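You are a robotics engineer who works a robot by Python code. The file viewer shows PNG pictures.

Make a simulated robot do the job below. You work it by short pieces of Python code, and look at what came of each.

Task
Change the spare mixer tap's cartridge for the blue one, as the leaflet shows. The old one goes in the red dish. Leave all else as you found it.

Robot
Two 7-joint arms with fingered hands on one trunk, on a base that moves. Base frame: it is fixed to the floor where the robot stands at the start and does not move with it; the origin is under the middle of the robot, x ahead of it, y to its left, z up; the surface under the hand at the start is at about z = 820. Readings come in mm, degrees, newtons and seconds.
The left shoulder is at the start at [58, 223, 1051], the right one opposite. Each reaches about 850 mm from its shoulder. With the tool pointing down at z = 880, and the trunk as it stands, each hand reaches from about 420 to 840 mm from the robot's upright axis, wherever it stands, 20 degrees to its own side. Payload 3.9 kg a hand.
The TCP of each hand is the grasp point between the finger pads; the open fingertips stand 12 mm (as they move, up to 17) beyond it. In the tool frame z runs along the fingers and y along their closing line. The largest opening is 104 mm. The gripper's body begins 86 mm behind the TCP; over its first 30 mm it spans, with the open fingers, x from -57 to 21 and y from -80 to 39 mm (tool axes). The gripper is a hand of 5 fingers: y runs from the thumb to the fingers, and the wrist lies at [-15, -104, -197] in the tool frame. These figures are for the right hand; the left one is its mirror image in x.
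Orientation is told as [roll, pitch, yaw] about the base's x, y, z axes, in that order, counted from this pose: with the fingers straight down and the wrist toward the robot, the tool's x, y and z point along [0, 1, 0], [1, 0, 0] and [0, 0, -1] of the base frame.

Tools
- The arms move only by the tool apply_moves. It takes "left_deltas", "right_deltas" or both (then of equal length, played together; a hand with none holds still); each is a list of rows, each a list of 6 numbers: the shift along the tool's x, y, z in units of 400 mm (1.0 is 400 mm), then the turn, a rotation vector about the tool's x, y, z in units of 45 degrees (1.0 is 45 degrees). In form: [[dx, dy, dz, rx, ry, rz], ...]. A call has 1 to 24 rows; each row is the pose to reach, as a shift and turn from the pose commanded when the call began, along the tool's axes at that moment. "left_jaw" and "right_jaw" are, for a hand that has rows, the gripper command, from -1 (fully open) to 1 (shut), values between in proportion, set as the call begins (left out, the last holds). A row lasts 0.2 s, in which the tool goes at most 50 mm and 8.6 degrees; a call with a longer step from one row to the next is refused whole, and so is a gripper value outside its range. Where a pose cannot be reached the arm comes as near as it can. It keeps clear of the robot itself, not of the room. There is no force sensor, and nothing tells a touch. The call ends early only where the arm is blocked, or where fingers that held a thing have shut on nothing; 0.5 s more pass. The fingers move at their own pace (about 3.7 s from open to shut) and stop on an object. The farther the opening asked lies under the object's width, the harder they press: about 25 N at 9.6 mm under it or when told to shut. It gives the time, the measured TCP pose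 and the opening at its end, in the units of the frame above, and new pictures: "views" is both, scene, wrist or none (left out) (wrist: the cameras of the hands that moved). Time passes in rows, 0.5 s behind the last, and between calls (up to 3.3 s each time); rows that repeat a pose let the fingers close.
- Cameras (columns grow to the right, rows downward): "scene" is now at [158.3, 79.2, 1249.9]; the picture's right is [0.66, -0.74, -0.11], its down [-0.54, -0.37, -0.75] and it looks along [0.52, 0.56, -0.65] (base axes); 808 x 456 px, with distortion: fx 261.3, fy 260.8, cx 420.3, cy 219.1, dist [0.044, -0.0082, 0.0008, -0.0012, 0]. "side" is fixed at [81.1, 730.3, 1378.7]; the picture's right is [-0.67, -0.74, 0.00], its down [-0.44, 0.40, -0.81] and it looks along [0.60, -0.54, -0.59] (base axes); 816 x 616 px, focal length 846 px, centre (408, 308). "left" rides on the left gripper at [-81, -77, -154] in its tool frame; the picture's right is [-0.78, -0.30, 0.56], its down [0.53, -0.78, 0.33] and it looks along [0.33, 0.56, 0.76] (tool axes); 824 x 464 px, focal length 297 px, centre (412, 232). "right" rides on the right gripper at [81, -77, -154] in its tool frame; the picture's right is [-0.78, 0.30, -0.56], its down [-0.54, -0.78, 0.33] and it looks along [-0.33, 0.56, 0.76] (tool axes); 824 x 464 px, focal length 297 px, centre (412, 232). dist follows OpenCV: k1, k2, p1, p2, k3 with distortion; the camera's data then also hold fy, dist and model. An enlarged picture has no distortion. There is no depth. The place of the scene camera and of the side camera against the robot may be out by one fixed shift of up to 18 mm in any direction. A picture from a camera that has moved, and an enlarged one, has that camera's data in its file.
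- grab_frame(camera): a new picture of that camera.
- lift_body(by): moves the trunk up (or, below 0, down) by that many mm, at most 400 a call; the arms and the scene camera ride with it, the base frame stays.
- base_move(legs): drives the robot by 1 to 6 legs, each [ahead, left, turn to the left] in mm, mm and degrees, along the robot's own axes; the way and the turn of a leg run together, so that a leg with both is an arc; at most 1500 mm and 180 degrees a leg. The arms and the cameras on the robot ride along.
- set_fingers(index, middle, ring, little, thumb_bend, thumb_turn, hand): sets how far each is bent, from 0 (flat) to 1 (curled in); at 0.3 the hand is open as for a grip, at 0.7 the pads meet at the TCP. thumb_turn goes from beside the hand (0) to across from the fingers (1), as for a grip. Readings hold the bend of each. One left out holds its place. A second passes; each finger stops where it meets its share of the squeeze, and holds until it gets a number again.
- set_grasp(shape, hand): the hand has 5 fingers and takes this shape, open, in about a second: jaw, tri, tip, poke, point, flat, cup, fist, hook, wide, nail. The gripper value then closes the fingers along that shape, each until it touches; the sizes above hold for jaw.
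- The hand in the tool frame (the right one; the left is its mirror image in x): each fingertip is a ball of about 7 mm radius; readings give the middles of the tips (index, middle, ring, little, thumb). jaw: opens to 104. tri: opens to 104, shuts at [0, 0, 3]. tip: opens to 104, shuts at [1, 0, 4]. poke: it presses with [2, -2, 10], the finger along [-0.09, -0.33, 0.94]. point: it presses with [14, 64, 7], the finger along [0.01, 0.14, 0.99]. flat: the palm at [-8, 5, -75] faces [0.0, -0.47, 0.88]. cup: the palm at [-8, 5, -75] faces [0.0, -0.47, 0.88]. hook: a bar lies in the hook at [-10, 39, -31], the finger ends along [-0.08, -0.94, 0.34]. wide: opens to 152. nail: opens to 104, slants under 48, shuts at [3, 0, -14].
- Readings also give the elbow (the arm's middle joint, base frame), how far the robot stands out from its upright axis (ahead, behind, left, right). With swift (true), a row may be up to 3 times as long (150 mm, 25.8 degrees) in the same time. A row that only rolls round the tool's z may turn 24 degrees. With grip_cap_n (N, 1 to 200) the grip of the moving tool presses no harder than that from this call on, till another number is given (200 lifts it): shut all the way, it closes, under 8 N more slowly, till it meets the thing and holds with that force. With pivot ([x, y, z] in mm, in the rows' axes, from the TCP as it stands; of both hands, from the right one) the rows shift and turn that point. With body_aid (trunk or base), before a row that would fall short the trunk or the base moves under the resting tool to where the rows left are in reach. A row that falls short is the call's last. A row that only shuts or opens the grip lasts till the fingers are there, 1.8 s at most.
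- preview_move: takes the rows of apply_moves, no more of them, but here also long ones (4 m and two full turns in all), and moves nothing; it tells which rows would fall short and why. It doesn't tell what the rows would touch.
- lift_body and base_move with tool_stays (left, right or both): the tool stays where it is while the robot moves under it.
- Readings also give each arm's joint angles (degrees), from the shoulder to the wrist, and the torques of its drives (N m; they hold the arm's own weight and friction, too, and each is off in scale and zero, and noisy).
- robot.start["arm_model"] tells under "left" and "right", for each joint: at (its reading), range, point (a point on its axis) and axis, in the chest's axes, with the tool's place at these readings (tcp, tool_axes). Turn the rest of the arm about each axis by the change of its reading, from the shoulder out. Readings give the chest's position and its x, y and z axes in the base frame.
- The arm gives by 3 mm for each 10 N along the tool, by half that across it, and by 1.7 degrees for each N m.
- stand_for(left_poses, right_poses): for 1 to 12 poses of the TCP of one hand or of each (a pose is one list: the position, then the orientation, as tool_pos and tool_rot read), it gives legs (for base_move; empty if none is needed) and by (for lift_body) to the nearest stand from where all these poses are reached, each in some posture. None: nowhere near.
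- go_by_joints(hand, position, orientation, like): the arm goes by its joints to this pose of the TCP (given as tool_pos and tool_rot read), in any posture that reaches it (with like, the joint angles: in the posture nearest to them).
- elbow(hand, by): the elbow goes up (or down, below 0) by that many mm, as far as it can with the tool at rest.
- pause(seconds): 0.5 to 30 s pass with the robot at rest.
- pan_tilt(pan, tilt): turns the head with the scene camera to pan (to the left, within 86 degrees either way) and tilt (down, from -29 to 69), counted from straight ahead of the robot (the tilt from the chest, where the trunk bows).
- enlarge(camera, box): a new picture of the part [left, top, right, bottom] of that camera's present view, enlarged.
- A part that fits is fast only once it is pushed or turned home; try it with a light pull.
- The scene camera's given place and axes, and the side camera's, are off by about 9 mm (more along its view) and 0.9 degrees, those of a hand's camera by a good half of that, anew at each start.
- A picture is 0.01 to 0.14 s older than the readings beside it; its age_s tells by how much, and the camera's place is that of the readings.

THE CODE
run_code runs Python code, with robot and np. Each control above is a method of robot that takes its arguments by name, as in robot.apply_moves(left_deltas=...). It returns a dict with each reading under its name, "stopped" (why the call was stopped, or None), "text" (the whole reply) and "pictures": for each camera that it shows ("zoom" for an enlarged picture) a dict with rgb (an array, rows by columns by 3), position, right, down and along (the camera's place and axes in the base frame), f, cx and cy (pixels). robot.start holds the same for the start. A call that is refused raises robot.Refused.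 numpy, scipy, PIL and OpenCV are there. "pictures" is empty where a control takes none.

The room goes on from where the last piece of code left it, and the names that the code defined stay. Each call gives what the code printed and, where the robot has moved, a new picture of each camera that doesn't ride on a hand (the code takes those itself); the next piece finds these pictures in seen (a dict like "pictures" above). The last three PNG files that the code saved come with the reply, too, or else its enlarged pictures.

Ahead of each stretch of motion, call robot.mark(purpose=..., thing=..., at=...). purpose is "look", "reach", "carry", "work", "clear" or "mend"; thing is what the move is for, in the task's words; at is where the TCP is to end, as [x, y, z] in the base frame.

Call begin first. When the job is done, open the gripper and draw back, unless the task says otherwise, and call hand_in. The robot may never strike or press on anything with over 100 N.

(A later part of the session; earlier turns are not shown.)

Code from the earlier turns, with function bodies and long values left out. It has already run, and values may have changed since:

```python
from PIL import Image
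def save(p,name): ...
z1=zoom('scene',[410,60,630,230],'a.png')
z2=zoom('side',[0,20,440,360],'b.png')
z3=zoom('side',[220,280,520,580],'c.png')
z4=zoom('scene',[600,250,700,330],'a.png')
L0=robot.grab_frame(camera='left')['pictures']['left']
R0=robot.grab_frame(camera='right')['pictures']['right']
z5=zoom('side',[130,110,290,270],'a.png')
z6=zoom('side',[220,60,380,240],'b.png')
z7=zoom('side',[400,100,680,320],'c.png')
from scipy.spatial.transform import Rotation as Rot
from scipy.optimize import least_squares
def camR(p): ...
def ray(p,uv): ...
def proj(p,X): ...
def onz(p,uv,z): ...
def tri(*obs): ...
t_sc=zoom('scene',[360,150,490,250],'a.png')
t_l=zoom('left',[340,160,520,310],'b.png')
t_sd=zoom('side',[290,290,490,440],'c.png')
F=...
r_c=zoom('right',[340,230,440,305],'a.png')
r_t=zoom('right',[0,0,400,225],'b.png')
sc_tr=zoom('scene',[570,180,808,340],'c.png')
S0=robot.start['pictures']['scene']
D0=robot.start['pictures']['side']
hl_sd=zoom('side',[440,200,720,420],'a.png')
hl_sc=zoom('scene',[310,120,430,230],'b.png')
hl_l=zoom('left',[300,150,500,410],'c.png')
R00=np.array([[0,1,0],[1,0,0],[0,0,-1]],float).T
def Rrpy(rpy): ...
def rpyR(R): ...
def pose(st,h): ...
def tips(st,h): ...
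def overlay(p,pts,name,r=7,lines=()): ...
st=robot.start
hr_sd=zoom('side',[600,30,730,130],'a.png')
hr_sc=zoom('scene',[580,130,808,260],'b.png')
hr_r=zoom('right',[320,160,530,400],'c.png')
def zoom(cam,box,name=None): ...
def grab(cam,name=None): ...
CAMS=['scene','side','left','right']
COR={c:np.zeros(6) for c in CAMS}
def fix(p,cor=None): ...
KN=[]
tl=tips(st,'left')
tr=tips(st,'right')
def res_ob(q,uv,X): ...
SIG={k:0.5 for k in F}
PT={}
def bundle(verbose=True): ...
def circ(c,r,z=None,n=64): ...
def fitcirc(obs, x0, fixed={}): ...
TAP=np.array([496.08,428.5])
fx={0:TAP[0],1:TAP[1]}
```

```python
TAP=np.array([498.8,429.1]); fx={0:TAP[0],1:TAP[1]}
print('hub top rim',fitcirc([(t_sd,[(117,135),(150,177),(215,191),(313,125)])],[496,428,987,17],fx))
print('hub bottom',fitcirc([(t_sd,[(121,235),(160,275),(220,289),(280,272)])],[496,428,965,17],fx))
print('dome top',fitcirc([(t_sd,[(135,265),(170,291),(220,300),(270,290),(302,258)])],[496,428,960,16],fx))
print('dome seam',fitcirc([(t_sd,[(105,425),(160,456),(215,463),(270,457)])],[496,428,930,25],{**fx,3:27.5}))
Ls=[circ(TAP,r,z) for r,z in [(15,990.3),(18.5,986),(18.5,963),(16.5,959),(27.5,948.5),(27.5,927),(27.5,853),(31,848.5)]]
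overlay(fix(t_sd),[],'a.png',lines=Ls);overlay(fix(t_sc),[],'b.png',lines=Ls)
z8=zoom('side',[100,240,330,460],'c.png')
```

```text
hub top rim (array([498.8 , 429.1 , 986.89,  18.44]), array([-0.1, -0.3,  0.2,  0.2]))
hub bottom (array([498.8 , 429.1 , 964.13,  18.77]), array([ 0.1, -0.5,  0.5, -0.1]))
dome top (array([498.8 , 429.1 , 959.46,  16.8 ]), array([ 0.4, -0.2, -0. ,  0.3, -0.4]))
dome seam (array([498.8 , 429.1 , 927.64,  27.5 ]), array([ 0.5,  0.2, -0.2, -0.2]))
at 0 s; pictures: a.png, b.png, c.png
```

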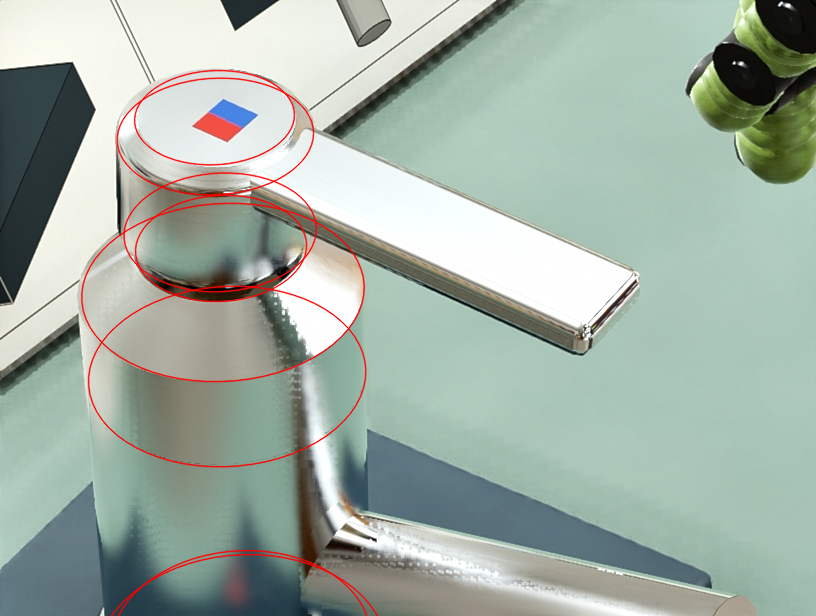

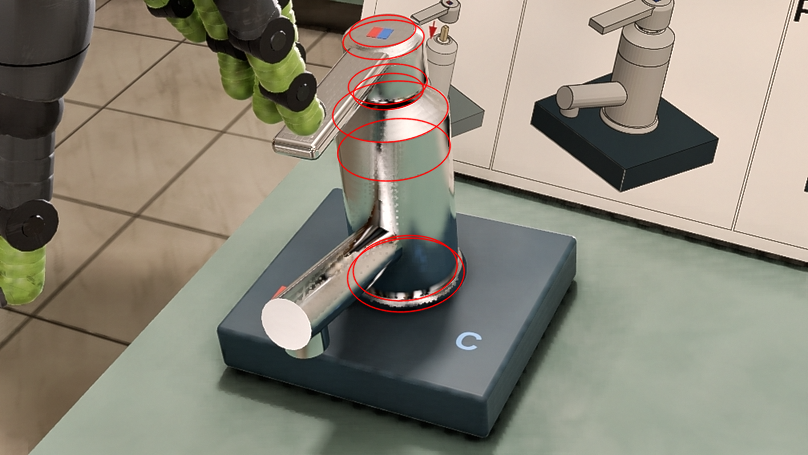

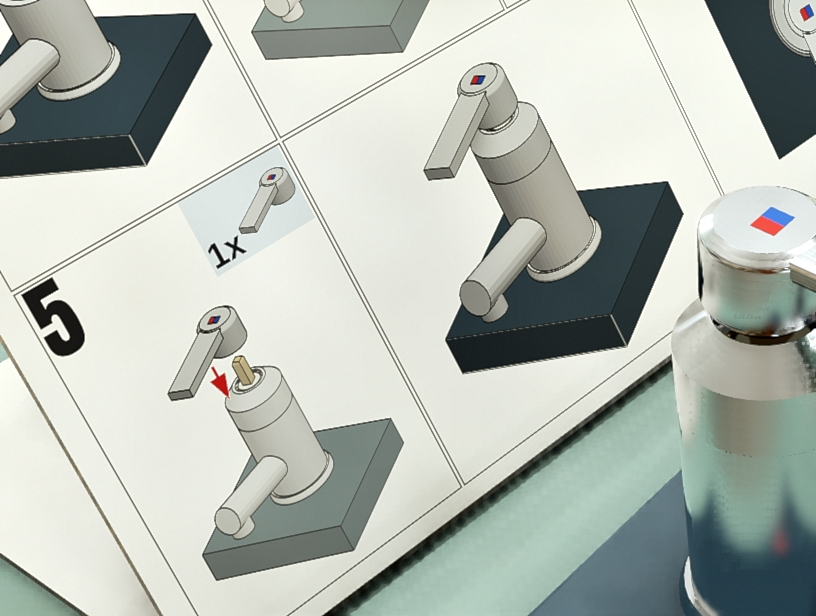

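```python
h_sd=zoom('side',[295,295,415,385],'a.png')
h_sc=zoom('scene',[395,148,465,188],'b.png')
pg_sd=zoom('side',[450,148,520,198]); pg_sc=zoom('scene',[690,210,740,240])
Image.fromarray(np.vstack([pg_sd['rgb'][:,:808],pg_sc['rgb']]).astype('uint8')).save('c.png')
AM=robot.start['arm_model']
def fk(h,q):
    m=AM[h]; R=np.eye(3); t=np.zeros(3); pts=[]
    for i in range(7):
        a=np.array(m['axis'][i]); p=np.array(m['point'][i]); pts.append(R@p+t)
        Ri=Rot.from_rotvec(a/np.linalg.norm(a)*np.radians(q[i]-m['at'][i])).as_matrix()
        t=t+R@(p-Ri@p); R=R@Ri
    return R@np.array(m['tcp'])+t, R@np.array(m['tool_axes']).T, np.array(pts)
def chest(st): return np.array(st['chest position'],float),np.array(st['chest axes'],float).T
def ik(h,P,R,q0,ch,w=0.02,margin=3):
    cp,cR=ch; Pc=cR.T@(np.array(P)-cp); Rc=cR.T@R; rg=np.array(AM[h]['range'],float); q0=np.clip(q0,rg[:,0]+margin+.01,rg[:,1]-margin-.01)
    def f(q):
        p,r,_=fk(h,q); return np.concatenate([p-Pc,np.degrees(Rot.from_matrix(r@Rc.T).as_rotvec())*4,w*(q-q0)])
    s=least_squares(f,q0,bounds=(rg[:,0]+margin,rg[:,1]-margin),max_nfev=40)
    return s.x,np.linalg.norm(s.fun[:6]),fk(h,s.x)[2]@cR.T+cp
TH=16.6; Uv=np.array([np.cos(np.radians(TH)),np.sin(np.radians(TH)),0]); Vv=np.array([-Uv[1],Uv[0],0]); Zv=np.array([0,0,1.])
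def W(u,v,z): return u*Uv+v*Vv+z*Zv
def T(X): X=np.array(X,float); return np.stack([X@Uv,X@Vv,X@Zv],-1)
def chest_at(x,y,hd,dz=0):
    cp,cR=chest(robot.start); Rz=Rot.from_euler('z',hd,degrees=True).as_matrix()
    return Rz@(cp-np.array([-4.9,.6,0]))+np.array([x,y,dz]),Rz@cR
print(T([*TAP,0]),T(PT['stem']),T(PT['pegtop']),T(PT['dishBL']))
for n,uv in dict(tblFL=(337,259),tblF=(800,385),trayFL=(587,316),trayBL=(589,196)).items(): print(n,T(onz(fix(S0),uv,821)))
print([T(onz(fix(L0),uv,250)) for uv in [(690,370),(720,320),(770,295)]],[onz(fix(R0),uv,250) for uv in [(200,408),(270,440),(100,445)]])
print(robot.stand_for(right_poses=[[*TAP,940,0,0,y] for y in (0,60,120,150)]+[[803,-56,848,0,0,16.6],[542,1,868,0,0,106.6],[772,-175,860,0,0,16]]))
```

```text
[600.6  268.71   0.  ] [ 520.09 -153.59  899.39] [ 753.81 -283.22  852.67] [ 739.99 -338.62  855.79]
tblFL [412.28 396.99 821.  ]
tblF [ 468.9  -307.96  821.  ]
trayFL [468.81 -78.25 821.  ]
trayBL [817.27 -80.09 821.  ]
[array([237.95, 131.45, 250.  ]), array([269.89,   8.14, 250.  ]), array([250.31, -90.52, 250.  ])] [array([259.63,  80.28, 250.  ]), array([ 242.34, -111.26,  250.  ]), array([150.81, 210.24, 250.  ])]
{'stopped': None, 'text': 'legs: [[75.0, 225.0, 0.0], [0.0, 0.0, 30.0]]\nby: 0.0', 'legs': [[75.0, 225.0, 0.0], [0.0, 0.0, 30.0]], 'by': 0.0, 'pictures': {}}
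at 0 s; pictures: scene, side, a.png, b.png, c.png
```

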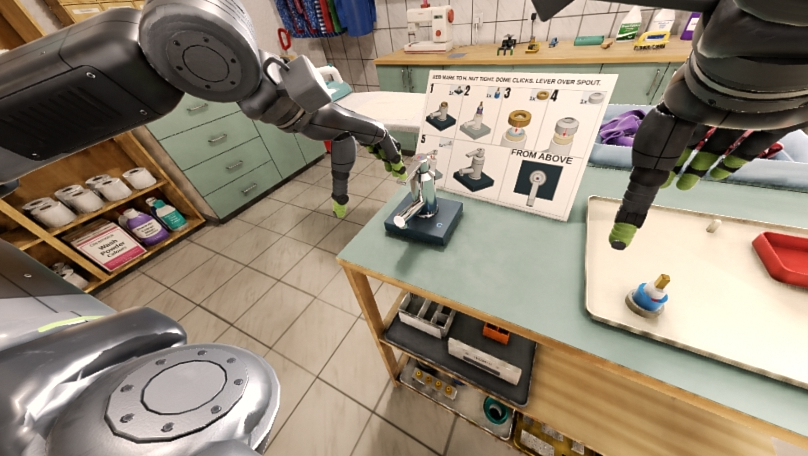

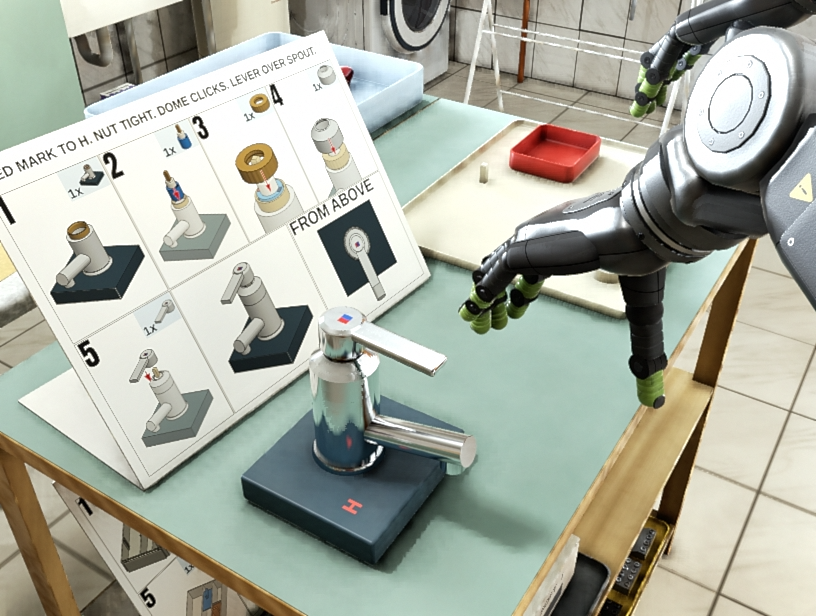

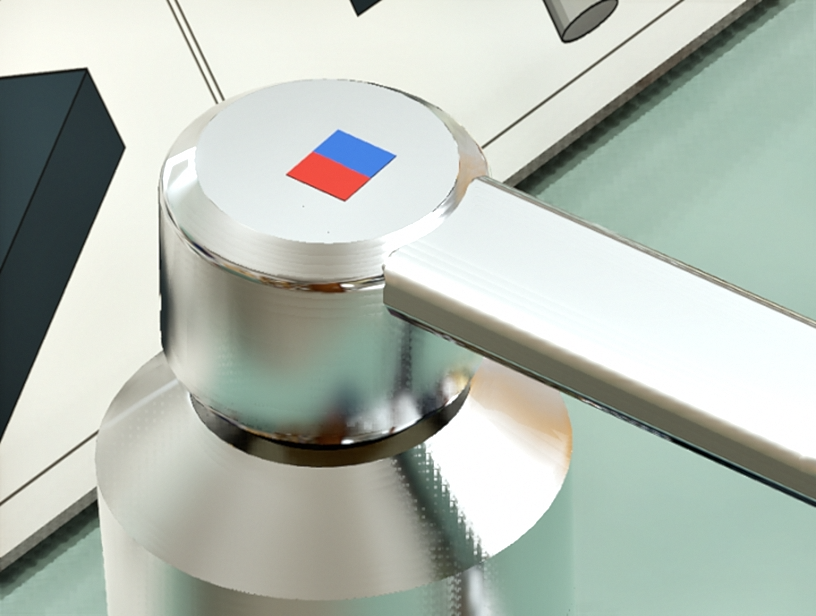

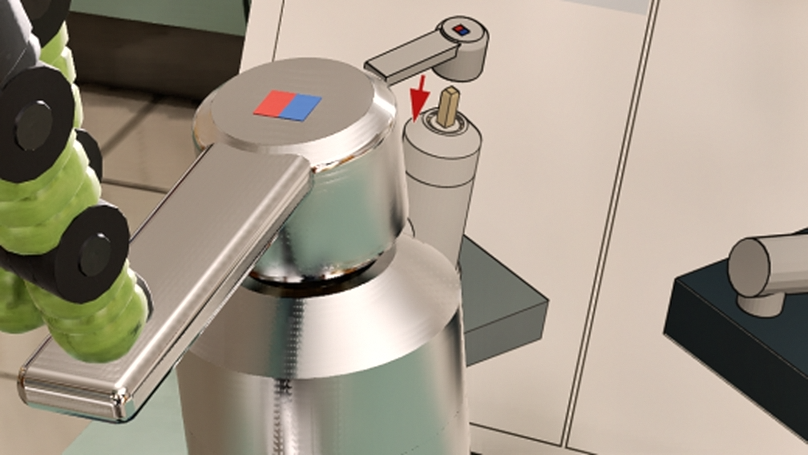

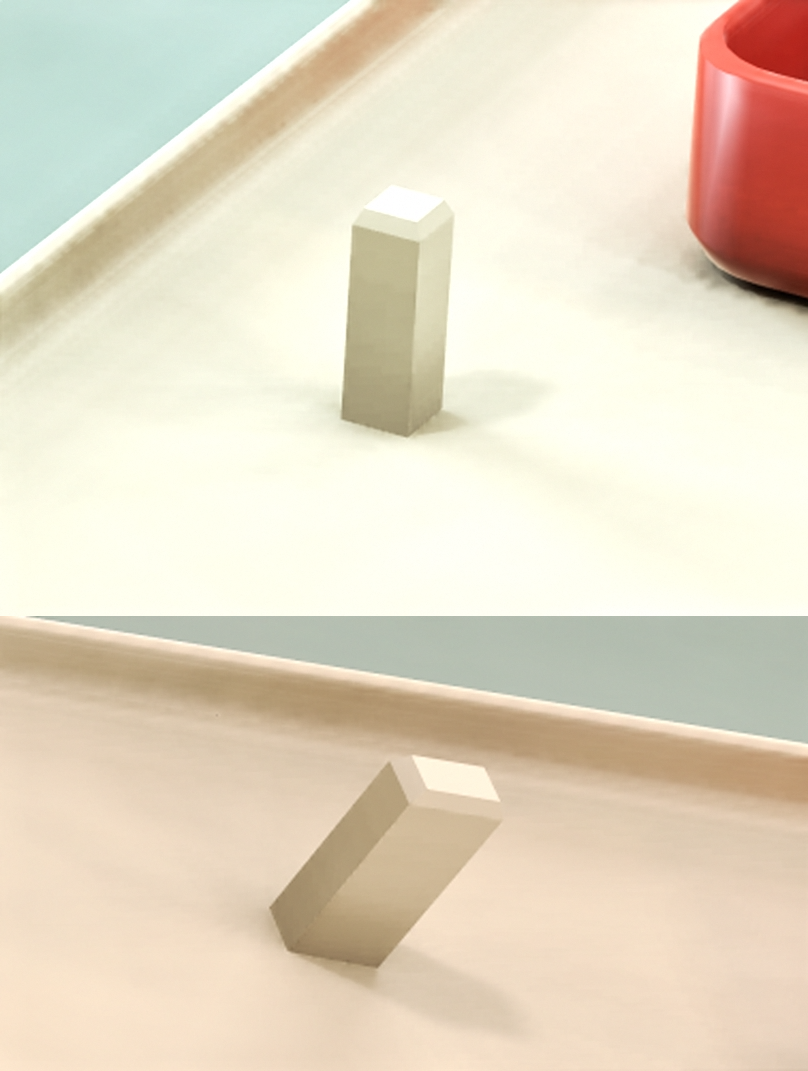

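```python
del F['pegtop']; PT.pop('pegtop')
F.update({'m1':[(h_sd,(287,175)),(h_sc,(273,90))],'m2':[(h_sd,(345,200)),(h_sc,(252,113))],'m3':[(h_sd,(396,156)),(h_sc,(302,121))],'m4':[(h_sd,(338,130)),(h_sc,(321,97))],
'rootR':[(h_sd,(480,178)),(h_sc,(303,156))],
'pg1':[(pg_sd,(342,419)),(pg_sc,(269,908-616))],'pg2':[(pg_sd,(408,436)),(pg_sc,(289,950-616))],'pg3':[(pg_sd,(442,411)),(pg_sc,(378,967-616))],
'pt1':[(pg_sd,(366,206)),(pg_sc,(410,755-616))],'pt2':[(pg_sd,(418,221)),(pg_sc,(428,789-616))],'pt3':[(pg_sd,(445,199)),(pg_sc,(501,802-616))],'pt4':[(pg_sd,(394,185)),(pg_sc,(485,768-616))]})
bundle(False)
for k in ['m1','m2','m3','m4','rootR','levR','levL','pg1','pg2','pg3','pt1','pt2','pt3','pt4','stem','red']: print(k,T(PT[k]),tri(*[(fix(p),uv) for p,uv in F[k]])[1])
qR=np.array(st['right_joint angles']); qL=np.array(st['left_joint angles'])
for (u,v,hd,dz) in [(90,120,16.6,0),(90,120,16.6,100),(90,180,16.6,100),(90,100,30,100),(90,140,25,180)]:
    b=W(u,v,0); ch=chest_at(b[0],b[1],hd,dz); print('stand',u,v,hd,dz)
    q0,e,pts=ik('right',[*TAP,940],Rrpy([0,0,70]),np.array([70,30,-40,70,-60,30,-30.]),ch)
    for rng in (range(70,-41,-30),range(100,200,30)):
        q=q0
        for y in rng:
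            q,e,pts=ik('right',[*TAP,940],Rrpy([0,0,y]),q,ch); print('  ',y,np.round(q),round(e,1),np.round(T(pts[3])))
    for n,P,y in [('peg',[803,-56,848],16.6),('peg',[803,-56,848],106.6),('car',[542,1,868],106.6),('dish',[772,-175,860],16.6)]:
        q,e,pts=ik('right',P,Rrpy([0,0,y]),q0,ch); print('  ',n,y,np.round(q),round(e,1))
```

```text
m1 [602.12 273.5  990.5 ] [0.1, 0.1]
m2 [593.95 273.75 990.19] [0.1, 0.1]
m3 [593.93 263.76 990.09] [0.1, 0.1]
m4 [601.95 263.7  990.69] [0.0, 0.0]
rootR [585.32 259.78 988.07] [0.1, 0.1]
levR [514.07 259.55 982.58] [0.2, 0.2]
levL [514.56 278.27 982.23] [0.0, 0.0]
pg1 [ 758.81 -280.05  824.23] [0.1, 0.1]
pg2 [ 749.91 -280.1   824.42] [0.0, 0.0]
pg3 [ 749.99 -289.19  824.03] [0.2, 0.2]
pt1 [ 757.64 -280.71  852.49] [0.1, 0.1]
pt2 [ 750.83 -280.99  852.28] [0.0, 0.0]
pt3 [ 750.86 -288.11  852.2 ] [0.0, 0.0]
pt4 [ 757.72 -288.12  852.28] [0.0, 0.0]
stem [ 520.1  -153.63  899.39] [0.1, 0.1]
red [ 505.58 -153.65  860.56] [0.0, 0.0]
stand 90 120 16.6 0
   70 [ 83.  -4. -52.  84.  53. -90.  18.] 0.0 [468. -63. 971.]
   40 [  84.   -9.  -56.   86.   36. -102.   47.] 0.0 [464. -38. 974.]
   10 [  92.  -14.  -65.   79.   36. -112.   78.] 0.0 [ 464.  -10. 1015.]
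   -20 [ 109.  -19.  -85.   62.   63. -112.  111.] 0.0 [ 450.   23. 1104.]
   100 [ 84.  -6. -47.  72.  69. -90. -18.] 0.0 [467. -53. 975.]
   130 [ 89. -13. -43.  52.  80. -99. -54.] 0.0 [ 465.  -17. 1006.]
   160 [ 108.  -20.  -88.   21.  131. -101.  -95.] 7.4 [ 449.   26. 1098.]
   190 [ 109.  -20.  -90.   26.  129. -110. -118.] 40.4 [ 448.   26. 1102.]
   peg 16.6 [ 68.  44. -32.  72.  50. -76.   8.] 0.0
   peg 106.6 [  96.   27.  -36.    7.   72. -100. -108.] 34.1
   car 106.6 [  47.   43.   -7.  106.   93. -112.  -48.] 0.0
   dish 16.6 [ 58.  55. -17.  74.  58. -79.  -3.] 0.0
stand 90 120 16.6 100
   70 [ 76.   1. -62.  86.  50. -78.  19.] 0.0 [ 456.  -90. 1027.]
   40 [ 75.  -5. -64.  89.  31. -92.  50.] 0.0 [ 450.  -60. 1021.]
   10 [  75.  -13.  -65.   81.   19. -108.   75.] 0.0 [ 441.  -11. 1026.]
   -20 [  92.  -19.  -83.   65.   45. -112.  111.] 0.0 [ 452.   22. 1112.]
   100 [ 76.  -1. -57.  75.  69. -78. -20.] 0.0 [ 456.  -79. 1030.]
   130 [ 80.  -9. -53.  55.  82. -89. -58.] 0.0 [ 459.  -37. 1056.]
   160 [ 98. -20. -87.  22. 123. -96. -99.] 3.5 [ 453.   26. 1141.]
   190 [  99.  -20.  -90.   27.  120. -104. -122.] 36.1 [ 453.   26. 1147.]
   peg 16.6 [ 63.  47. -44.  68.  54. -60.  12.] 0.0
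   peg 106.6 [  87.   26.  -34.    7.   73.  -92. -113.] 39.6
   car 106.6 [ 39.  55. -23. 104.  95. -89. -60.] 0.0
   dish 16.6 [ 49.  56. -25.  72.  61. -62.  -3.] 0.1
stand 90 180 16.6 100
   70 [ 76.  11. -63.  95.  55. -78.  19.] 0.0 [ 453.  -90. 1028.]
   40 [ 75.   6. -64.  99.  36. -92.  51.] 0.0 [ 452.  -60. 1020.]
   10 [  74.   -3.  -65.   93.   24. -110.   75.] 0.0 [ 451.  -10. 1019.]
   -20 [  95.   -7.  -87.   80.   52. -112.  116.] 0.0 [ 473.   18. 1124.]
   100 [ 76.   9. -58.  83.  74. -78. -20.] 0.0 [ 455.  -77. 1028.]
   130 [ 79.   1. -55.  66.  87. -90. -56.] 0.0 [ 463.  -36. 1046.]
   160 [  86.   -9.  -56.   42.   92. -106.  -90.] 0.0 [ 466.   25. 1085.]
   190 [  99.  -20.  -92.   20.  120. -112. -128.] 7.9 [ 453.   86. 1146.]
   peg 16.6 [ 66.  49. -46.  59.  63. -56.   1.] 0.1
   peg 106.6 [  87.   31.  -38.    7.   77.  -91. -117.] 58.8
   car 106.6 [ 40.  64. -27.  97. 103. -86. -70.] 0.0
   dish 16.6 [ 57.  59. -33.  58.  72. -58. -15.] 0.0
stand 90 100 30 100
   70 [ 55.  -4. -32.  97.  24. -99.   5.] 0.0 [432. -15. 934.]
   40 [  54.   -9.  -36.   98.    2. -106.   30.] 0.0 [416.  13. 930.]
   10 [  51.  -20.  -34.   91.  -24. -112.   46.] 8.2 [380.  64. 932.]
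   -20 [  51.  -20.  -36.   84.  -31. -112.   71.] 59.2 [380.  65. 932.]
   100 [ 59.  -3. -28.  88.  44. -98. -23.] 0.0 [449. -19. 951.]
   130 [  66.   -5.  -27.   72.   59. -104.  -53.] 0.0 [468.  -5. 986.]
   160 [  77.   -8.  -32.   50.   69. -112.  -82.] 0.0 [ 486.   20. 1041.]
   190 [  97.  -15.  -79.   19.  109. -112. -121.] 0.2 [ 482.   67. 1137.]
   peg 16.6 [ 35.  35.  16.  83.  29. -81.  -5.] 0.0
   peg 106.6 [  83.   40.  -15.    8.   59.  -99. -114.] 7.6
   car 106.6 [  13.   38.   22.  114.   81. -112.  -58.] 0.0
   dish 16.6 [ 28.  38.  36.  84.  34. -87. -21.] 0.0
stand 90 140 25 180
   70 [ 55.   9. -49.  96.  35. -81.  12.] 0.0 [ 428.  -71. 1011.]
   40 [ 52.   2. -50.  98.  12. -93.  39.] 0.0 [411. -36. 997.]
   10 [  52.   -7.  -51.   91.   -5. -107.   62.] 0.0 [400.  13. 999.]
   -20 [  46.  -20.  -40.   80.  -29. -112.   74.] 18.1 [357.  78. 996.]
   100 [ 59.   8. -46.  85.  57. -80. -24.] 0.0 [ 442.  -69. 1027.]
   130 [ 65.   3. -45.  69.  72. -90. -58.] 0.0 [ 460.  -37. 1056.]
   160 [  74.   -5.  -47.   47.   78. -103.  -90.] 0.0 [ 473.   14. 1101.]
   190 [  88.  -20.  -64.   11.   86. -110. -131.] 1.0 [ 459.   98. 1177.]
   peg 16.6 [ 39.  48. -16.  67.  48. -55.   2.] 0.0
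   peg 106.6 [  76.   36.  -20.    7.   66.  -88. -120.] 41.3
   car 106.6 [  11.   41.   11.  102.   79. -100.  -73.] 0.0
   dish 16.6 [ 25.  54.   4.  67.  58. -58. -15.] 0.0
at 0 s; pictures: none, as the robot has not moved
```

```python
def Rt(yaw,tilt=0,roll=0):
    # yaw relative to the table normal; tilt: fingers forward
    return Rot.from_euler('z',TH+yaw,degrees=True).as_matrix()@Rot.from_euler('y',-tilt,degrees=True).as_matrix()@Rot.from_euler('x',roll,degrees=True).as_matrix()@R00
def handcam(h,P,R):
    p0=L0 if h=='left' else R0; P0,R0_=pose(robot.start,h); M=R@R0_.T
    q=dict(p0); q['position']=P+M@(p0['position']-P0)
    for k in('right','down','along'): q[k]=M@p0[k]
    return q
for (u,v,hd,dz) in [(80,160,20,120)]:
    b=W(u,v,0); ch=chest_at(b[0],b[1],hd,dz); print('stand',u,v,hd,dz,b)
    q0,e,pts=ik('right',[*TAP,940],Rt(55),np.array([70,10,-60,90,50,-80,20.]),ch)
    for rng in (range(55,-41,-25),range(80,160,25)):
        q=q0
        for y in rng:
            q,e,pts=ik('right',[*TAP,940],Rt(y),q,ch); print('  ',y,np.round(q),round(e,1),np.round(T(pts[3])))
    for n,P,y in [('lever',[*TAP,1050],90),('peg',[803,-56,848],0),('car',[542,1,868],90),('car',[542,1,868],130),('car',[542,1,868],160),('dish',[772,-175,860],0),('tray',W(630,-140,840),90),('tray',W(730,-140,840),60)]:
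        q,e,pts=ik('right',P,Rt(y),q0,ch); print('  ',n,y,np.round(q),round(e,1),np.round(T(pts[3])))
    for yaw,tilt in [(0,30),(-20,30),(-40,30),(-20,40),(-40,40),(-60,40)]:
        R=Rt(yaw,tilt); P=W(545,325,848.5)-R@np.array([-2,-2,10])
        q,e,pts=ik('left',P,R,qL,ch); c=handcam('left',P,R)
        print('L',yaw,tilt,np.round(q),round(e,1),np.round(T(pts[3])),np.round(T(c['position'])),proj(c,[[*TAP,930],[*TAP,1010]]).round().tolist())
```

```text
stand 80 160 20 120 [ 30.96 176.19   0.  ]
   55 [ 71.  11. -59.  93.  51. -78.  16.] 0.0 [ 448.  -87. 1026.]
   30 [ 70.   7. -60.  97.  33. -89.  42.] 0.0 [ 445.  -64. 1016.]
   5 [  69.    0.  -62.   94.   21. -103.   64.] 0.0 [ 441.  -26. 1013.]
   -20 [  80.   -4.  -73.   85.   29. -112.   94.] 0.0 [ 460.   -2. 1065.]
   80 [ 72.   9. -56.  84.  68. -77. -17.] 0.0 [ 451.  -80. 1031.]
   105 [ 75.   4. -53.  70.  81. -85. -47.] 0.0 [ 458.  -51. 1045.]
   130 [ 80.  -3. -53.  51.  87. -98. -76.] 0.0 [ 464.   -6. 1075.]
   155 [  89.  -15.  -56.   25.   87. -109. -108.] 0.0 [ 457.   60. 1123.]
   lever 90 [ 83.   4. -48.  77.  77. -90. -24.] 0.0 [ 473.  -52. 1090.]
   peg 0 [ 59.  50. -38.  61.  58. -56.   3.] 0.0 [ 346. -292. 1038.]
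   car 90 [ 29.  60. -14.  99.  97. -88. -69.] 0.0 [ 246. -336. 1017.]
   car 130 [  49.   54.  -33.   87.   99. -110. -100.] 0.0 [ 310. -310. 1025.]
   car 160 [  70.   55.  -65.   85.  103. -112. -125.] 0.0 [ 350. -307. 1077.]
   dish 0 [ 48.  61. -26.  62.  69. -57. -12.] 0.0 [ 290. -334. 1051.]
   tray 90 [ 53.  45. -30.  70.  90. -91. -78.] 0.0 [ 345. -274. 1009.]
   tray 60 [ 62.  38. -34.  54.  80. -75. -60.] 0.0 [ 388. -239. 1024.]
L 0 30 [ 20.  39. -46. 131. -21. -67.  61.] 0.1 [178. 582. 913.] [397. 247. 954.] [[417.0, 116.0], [325.0, -6.0]]
L -20 30 [ 13.  43. -30. 129.   6. -42.  36.] 0.0 [145. 604. 927.] [379. 303. 954.] [[393.0, 133.0], [307.0, 28.0]]
L -40 30 [ 23.  56. -38. 120.  46. -23.   6.] 0.0 [174. 653. 987.] [382. 361. 954.] [[367.0, 153.0], [285.0, 59.0]]
L -20 40 [ -2.  29. -15. 126.  13. -28.  12.] 0.0 [ 81. 535. 883.] [364. 308. 927.] [[405.0, 143.0], [336.0, 51.0]]
L -40 40 [ 16.  56. -35. 118.  55.  -8.  -8.] 0.0 [151. 651. 980.] [369. 371. 927.] [[382.0, 163.0], [315.0, 78.0]]
L -60 40 [ 22.  51. -30. 104. 120. -35. -75.] 0.1 [176. 636. 965.] [396. 428. 927.] [[357.0, 183.0], [291.0, 103.0]]
at 0 s; pictures: none, as the robot has not moved
```

```python
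def show(r,keys=None):
    global st
    st=r
    print('t',r['time'],'stopped',r['stopped'])
    for h in (keys or ('left','right')):
        print(h,'T',T(r[h+'_tool_pos']),'rot',r[h+'_tool_rot'],'w',r[h+'_gripper_width'],'q',np.round(r[h+'_joint angles']),'tau',r[h+'_joint torques'])
        print('   tips',np.array(r[h+'_fingertips']).tolist(),'bend',r[h+'_bend'])
robot.mark(purpose='reach',thing='mixer tap',at=W(510,261,1190).tolist())
r=robot.lift_body(by=120,tool_stays='left'); show(r)
th=np.radians(20.1); d=np.array([30.96+4.9,176.2-.6])
Vm=np.array([[np.sin(th)/th,-(1-np.cos(th))/th],[(1-np.cos(th))/th,np.sin(th)/th]]); al=np.linalg.solve(Vm,d); print(al)
r=robot.base_move(legs=[[float(al[0]),float(al[1]),20.1]]); print(r['text']); st=r
```

```text
t 2.3 stopped None
left T [ 419.07  258.34 1029.9 ] rot [-0.1, 0.0, 0.0] w 103.5 q [ 48. 108. -42. 139.  78. -56.  44.] tau [3.21, 6.67, 4.87, -0.4, -0.45, 0.65, 0.1]
   tips [[-6.0, 58.3, 2.9], [11.4, 58.6, 4.4], [28.1, 59.9, -0.1], [42.3, 56.6, -19.1], [0.4, -58.5, 1.7]] bend [0.3, 0.3, 0.3, 0.3, 0.3, 0.97]
right T [ 432.94  -51.12 1188.5 ] rot [-0.1, -0.3, 0.1] w 103.8 q [122.   7. -85.  93. -97.  95. -94.] tau [10.03, 2.69, 5.12, -2.81, -1.01, -0.13, 0.22]
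   tips [[6.3, 57.8, 3.0], [-10.9, 58.8, 3.6], [-28.0, 59.3, -0.1], [-42.5, 57.3, -18.9], [-0.3, -59.6, 2.6]] bend [0.3, 0.3, 0.3, 0.3, 0.3, 0.97]
[ 66.29 167.51]
time: 4.5
left_tool_pos: [219.2, 631.4, 1030.0]
left_tool_rot: [-0.2, 0.0, 19.9]
left_gripper_width: 103.5
left_shape: jaw
left_bend: [0.3, 0.3, 0.3, 0.3, 0.3, 0.97]
left_fingertips: [[-6.0, 58.3, 2.9], [11.4, 58.6, 4.4], [28.1, 59.9, -0.1], [42.3, 56.6, -19.1], [0.4, -58.5, 1.7]]
left_joint angles: [48.5, 108.3, -41.7, 138.6, 78.0, -55.8, 44.1]
left_joint torques: [3.27, 6.55, 5.19, -0.58, -0.5, 0.57, 0.11]
left_elbow: [-179.0, 671.4, 1251.7]
right_tool_pos: [413.7, 391.1, 1190.2]
right_tool_rot: [-0.2, 0.1, 19.7]
right_gripper_width: 103.8
right_shape: jaw
right_bend: [0.3, 0.3, 0.3, 0.3, 0.3, 0.97]
right_fingertips: [[6.3, 57.8, 3.0], [-10.9, 58.8, 3.6], [-28.0, 59.3, -0.1], [-42.5, 57.3, -18.9], [-0.3, -59.6, 2.6]]
right_joint angles: [121.7, 6.7, -84.6, 92.7, -97.0, 94.9, -94.5]
right_joint torques: [9.64, 2.72, 5.61, -2.84, -1.07, -0.15, 0.21]
right_elbow: [401.7, 52.8, 1341.0]
trunk travel left (down, up): [-295.0, 97.0]
robot x, y, heading: [34.4, 174.6, 20.0]
stands out: [505.0, 371.0, 616.0, 293.0]
chest position: [16.5, 169.7, 1181.0]
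chest axes: [[0.9401, 0.3392, -0.0352], [-0.3395, 0.9406, -0.0022], [0.0323, 0.014, 0.9994]]
head pan, tilt: [42.0, 33.6]
at 5 s; pictures: scene, side
```

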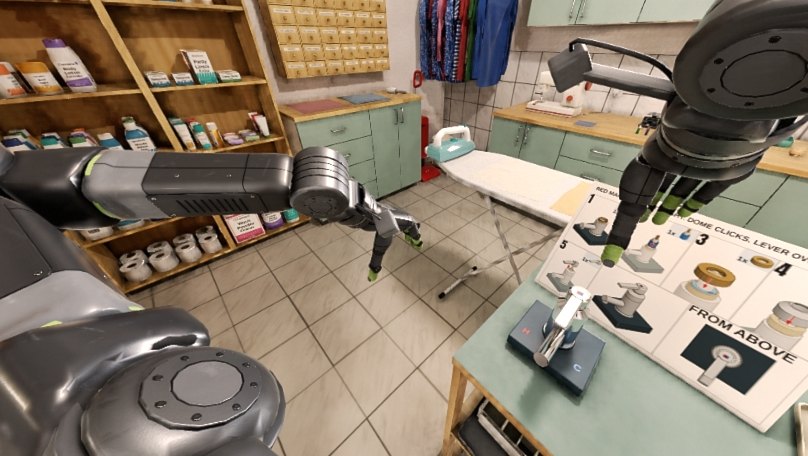

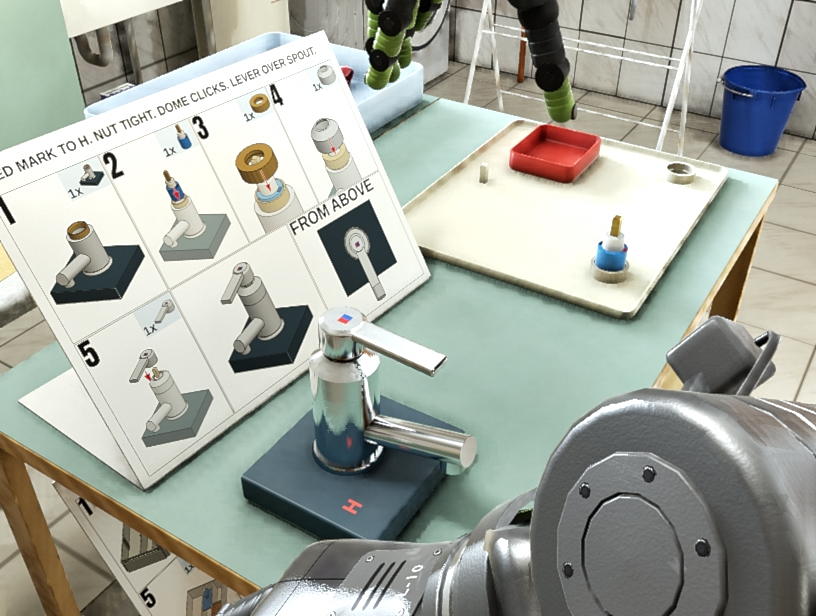

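```python
robot.mark(purpose='look',thing='mixer tap',at=st['right_tool_pos'])
r=robot.pan_tilt(pan=-14,tilt=48); st=r
S1=grab('scene')
def around(cam,X,half,name=None):
    p=fix(grab(cam)); uv=proj(p,X)[0]; H,Wd=p['rgb'].shape[:2]; hv=half*H/Wd
    u=np.clip(uv[0],half,Wd-half); v=np.clip(uv[1],hv,H-hv)
    return zoom(cam,[u-half,v-hv,u+half,v+hv],name)
s2=around('scene',W(570,269,920),80); overlay(fix(s2),[PT[k] for k in('m1','m2','m3','m4','C','H','spout','levL','levR','FL','FR','BR')],'a.png',r=1)
s3=around('scene',W(520,-153,870),60); overlay(fix(s3),[PT[k] for k in('stem','red')],'b.png',r=1)
d3=around('side',W(520,-153,860),68); overlay(fix(d3),[PT[k] for k in('stem','red')],'c.png',r=1)
print(T(S1['position']))
```

```text
[ 188.92  141.21 1363.2 ]
at 6 s; pictures: scene, side, a.png, b.png, c.png
```

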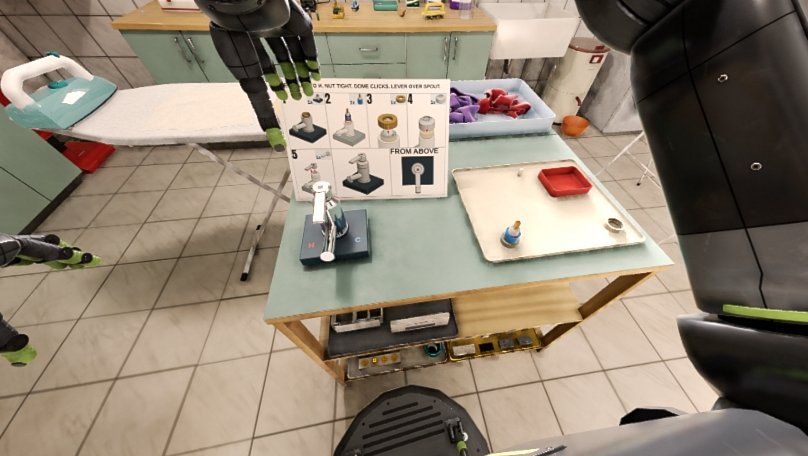

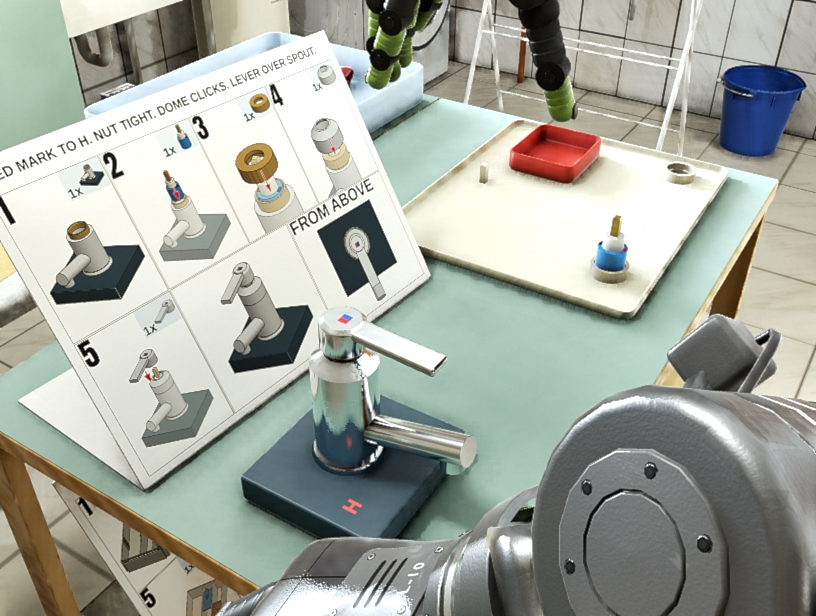

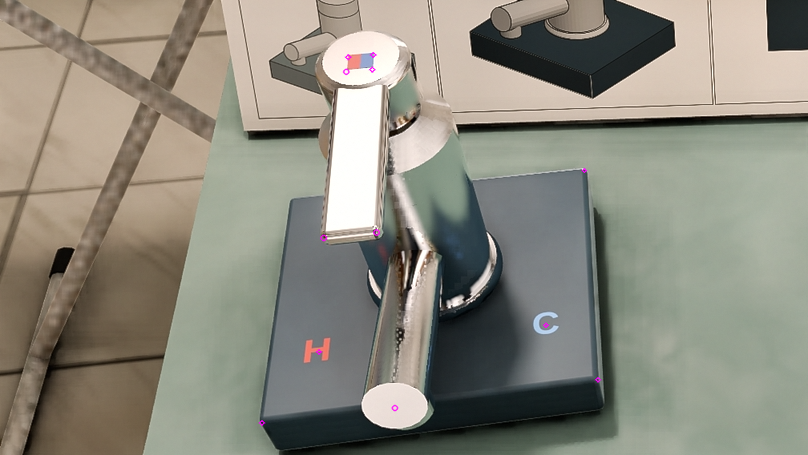

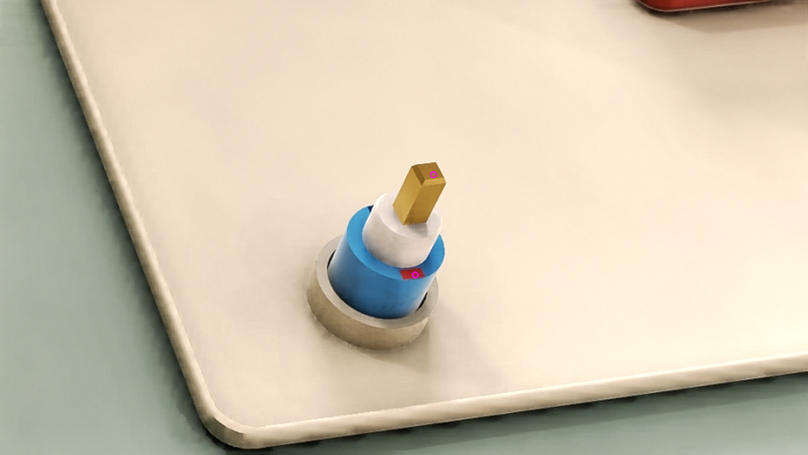

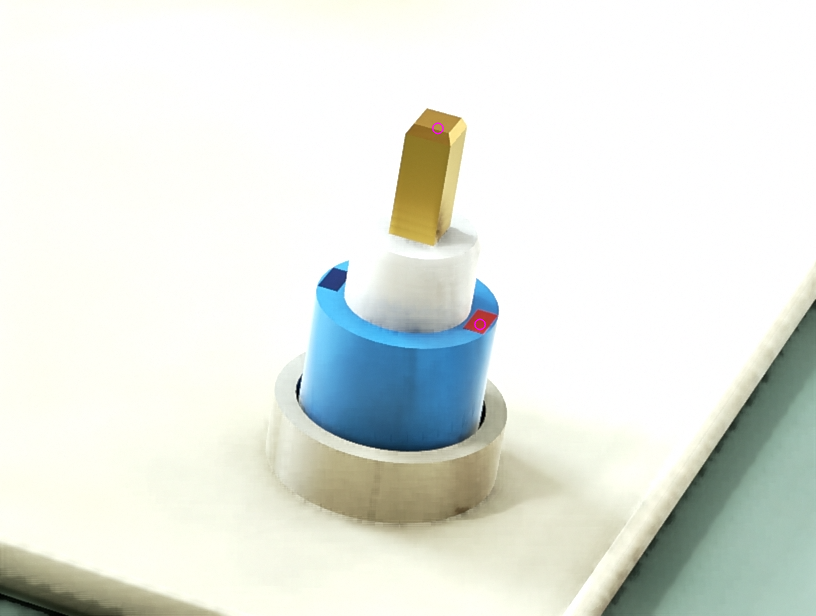

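```python
F['stem']+=[(s3,(428,170)),(d3,(438,119))]; F['red']+=[(s3,(412,274)),(d3,(481,321))]
F['navy']=[(d3,(334,280)),(r_c,(436,158))]; SIG['navy']=1
F['C'].append((s2,(546,323)));F['H'].append((s2,(317,350)));F['mark'].append((s2,(360,61)));F['spout'].append((s2,(394,406)))
bundle(False); print(COR)
for k in ['mark','C','H','spout','stem','red','navy','pt1','pt3','pg2']: print(k,T(PT[k]),tri(*[(fix(p),uv) for p,uv in F[k]])[1])
ch=chest(st); qR=np.array(st['right_joint angles']); qL=np.array(st['left_joint angles'])
def jpath(h,qa,qb):
    for s in np.linspace(0,1,9):
        p,R,pts=fk(h,qa+(qb-qa)*s); print('  ',T(ch[0]+ch[1]@p).round(),T(ch[1]@R[:,2]),T(ch[0]+ch[1]@pts[3]).round())
PR1=W(590,262,1110); qR1,e,pts=ik('right',PR1,Rt(90),np.array([83,10,-50,77,77,-90,-24.]),ch); print(qR1,e); jpath('right',qR,qR1)
RL=Rt(-20,35); PLpress=W(545,326,848.5)-RL@np.array([-2,-2,10]); PL1=PLpress+W(-25,20,60)
qL1,e,pts=ik('left',PL1,RL,np.array([20,45,-30,120,20,-42,26.]),ch); print(qL1,e); jpath('left',qL,qL1)
```

```text
{'scene': array([-9.28,  8.45,  0.98,  0.01, -0.64,  1.41]), 'side': array([-4.3 , 10.94, -7.54, -0.58,  0.22,  0.24]), 'left': array([ 0.46,  1.57,  0.97,  0.35, -0.12,  0.04]), 'right': array([ 2.64,  5.8 , -0.21,  0.26, -0.08,  0.14])}
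mark [598.33 268.38 990.24] [0.5, 0.1, 0.4]
C [562.76 216.3  848.53] [0.3, 0.2, 0.2, 0.4]
H [562.95 319.68 848.82] [0.1, 0.1, 0.2]
spout [487.33 268.6  907.33] [0.2, 0.3, 0.3, 0.2]
stem [ 520.79 -153.24  900.73] [0.9, 0.4, 1.0, 0.5]
red [ 506.46 -153.96  860.64] [0.3, 0.1, 0.4, 0.1]
navy [ 536.25 -152.65  861.44] [0.4, 0.4]
pt1 [ 759.37 -281.39  852.52] [0.1, 0.1]
pt3 [ 752.6  -288.81  852.21] [0.0, 0.0]
pg2 [ 751.8  -280.9   824.31] [0.0, 0.0]
[ 84.53   2.39 -48.27  65.51  82.41 -91.08 -28.63] 0.0038131992302959912
   [ 508.  254. 1192.] [-0.  0. -1.] [ 401.  -67. 1344.]
   [ 422.  358. 1208.] [-0.47  0.44 -0.76] [ 412.  -63. 1322.]
   [ 372.  423. 1314.] [-0.71  0.7  -0.11] [ 422.  -60. 1299.]
   [ 414.  431. 1443.] [-0.45  0.68  0.58] [ 430.  -57. 1276.]
   [ 538.  394. 1507.] [0.19 0.45 0.87] [ 437.  -54. 1251.]
   [ 672.  344. 1458.] [0.8  0.21 0.56] [ 441.  -52. 1227.]
   [ 737.  307. 1324.] [ 0.99  0.07 -0.14] [ 444.  -49. 1202.]
   [ 697.  288. 1184.] [ 0.63  0.05 -0.77] [ 444.  -47. 1176.]
   [ 590.  262. 1110.] [ 0.  0. -1.] [ 443.  -45. 1151.]
[  3.52  46.05 -21.38 131.37  13.54 -39.87  31.88] 0.004665689026800794
   [ 390.  540. 1033.] [ 0.  0. -1.] [  18.  692. 1253.]
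   [ 420.  516. 1014.] [ 0.06  0.02 -1.  ] [  53.  703. 1226.]
   [446. 488. 996.] [ 0.13  0.   -0.99] [  83.  708. 1193.]
   [467. 457. 980.] [ 0.2  -0.03 -0.98] [ 107.  707. 1154.]
   [484. 427. 965.] [ 0.28 -0.07 -0.96] [ 122.  700. 1112.]
   [497. 399. 952.] [ 0.35 -0.12 -0.93] [ 130.  686. 1068.]
   [507. 377. 941.] [ 0.42 -0.17 -0.89] [ 128.  667. 1025.]
   [514. 360. 930.] [ 0.48 -0.19 -0.86] [119. 642. 984.]
   [517. 349. 918.] [ 0.54 -0.2  -0.82] [103. 612. 948.]
at 6 s; pictures: none, as the robot has not moved
```

```python
r2=around('right',W(560,269,900),110); overlay(fix(r2),[PT[k] for k in('mark','C','H','spout','levL','levR','FL','FR','BL')],'a.png',r=1)
d4=zoom('side',[350,0,590,180]); overlay(fix(d4),tips(st,'right'),'b.png'); tr2=tips(st,'right')
robot.mark(purpose='reach',thing='lever',at=W(600.6,268.5,982).tolist())
try:
    r=robot.go_by_joints(hand='right',position=PR1.tolist(),orientation=rpyR(Rt(90)).tolist(),like=[78,5,-42,68,74,-92,-28]); show(r); print(r['right_elbow'],r['chest position'])
except robot.Refused as e: print('refused',e)
```

```text
t 13.6 stopped None
left T [ 390.98  542.51 1029.6 ] rot [-0.2, 0.0, 19.9] w 103.5 q [ 48. 109. -41. 138.  78. -55.  44.] tau [3.26, 6.76, 4.89, -0.88, -0.41, 0.67, 0.08]
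   tips [[-6.0, 58.3, 2.9], [11.4, 58.6, 4.4], [28.1, 59.9, -0.1], [42.3, 56.6, -19.1], [0.4, -58.5, 1.7]] bend [0.3, 0.3, 0.3, 0.3, 0.3, 0.97]
right T [ 590.46  262.35 1110.7 ] rot [-0.2, 0.0, 106.8] w 103.9 q [ 86.   4. -51.  66.  86. -89. -28.] tau [12.62, -0.76, 5.27, 1.65, 0.58, 0.46, 0.21]
   tips [[6.3, 57.8, 3.0], [-10.9, 58.8, 3.6], [-28.0, 59.3, -0.1], [-42.5, 57.3, -18.9], [-0.3, -59.6, 2.6]] bend [0.3, 0.3, 0.3, 0.3, 0.3, 0.97]
[442.8, 72.5, 1157.4] [17.1, 169.7, 1178.3]
at 14 s; pictures: scene, side, a.png, b.png
```

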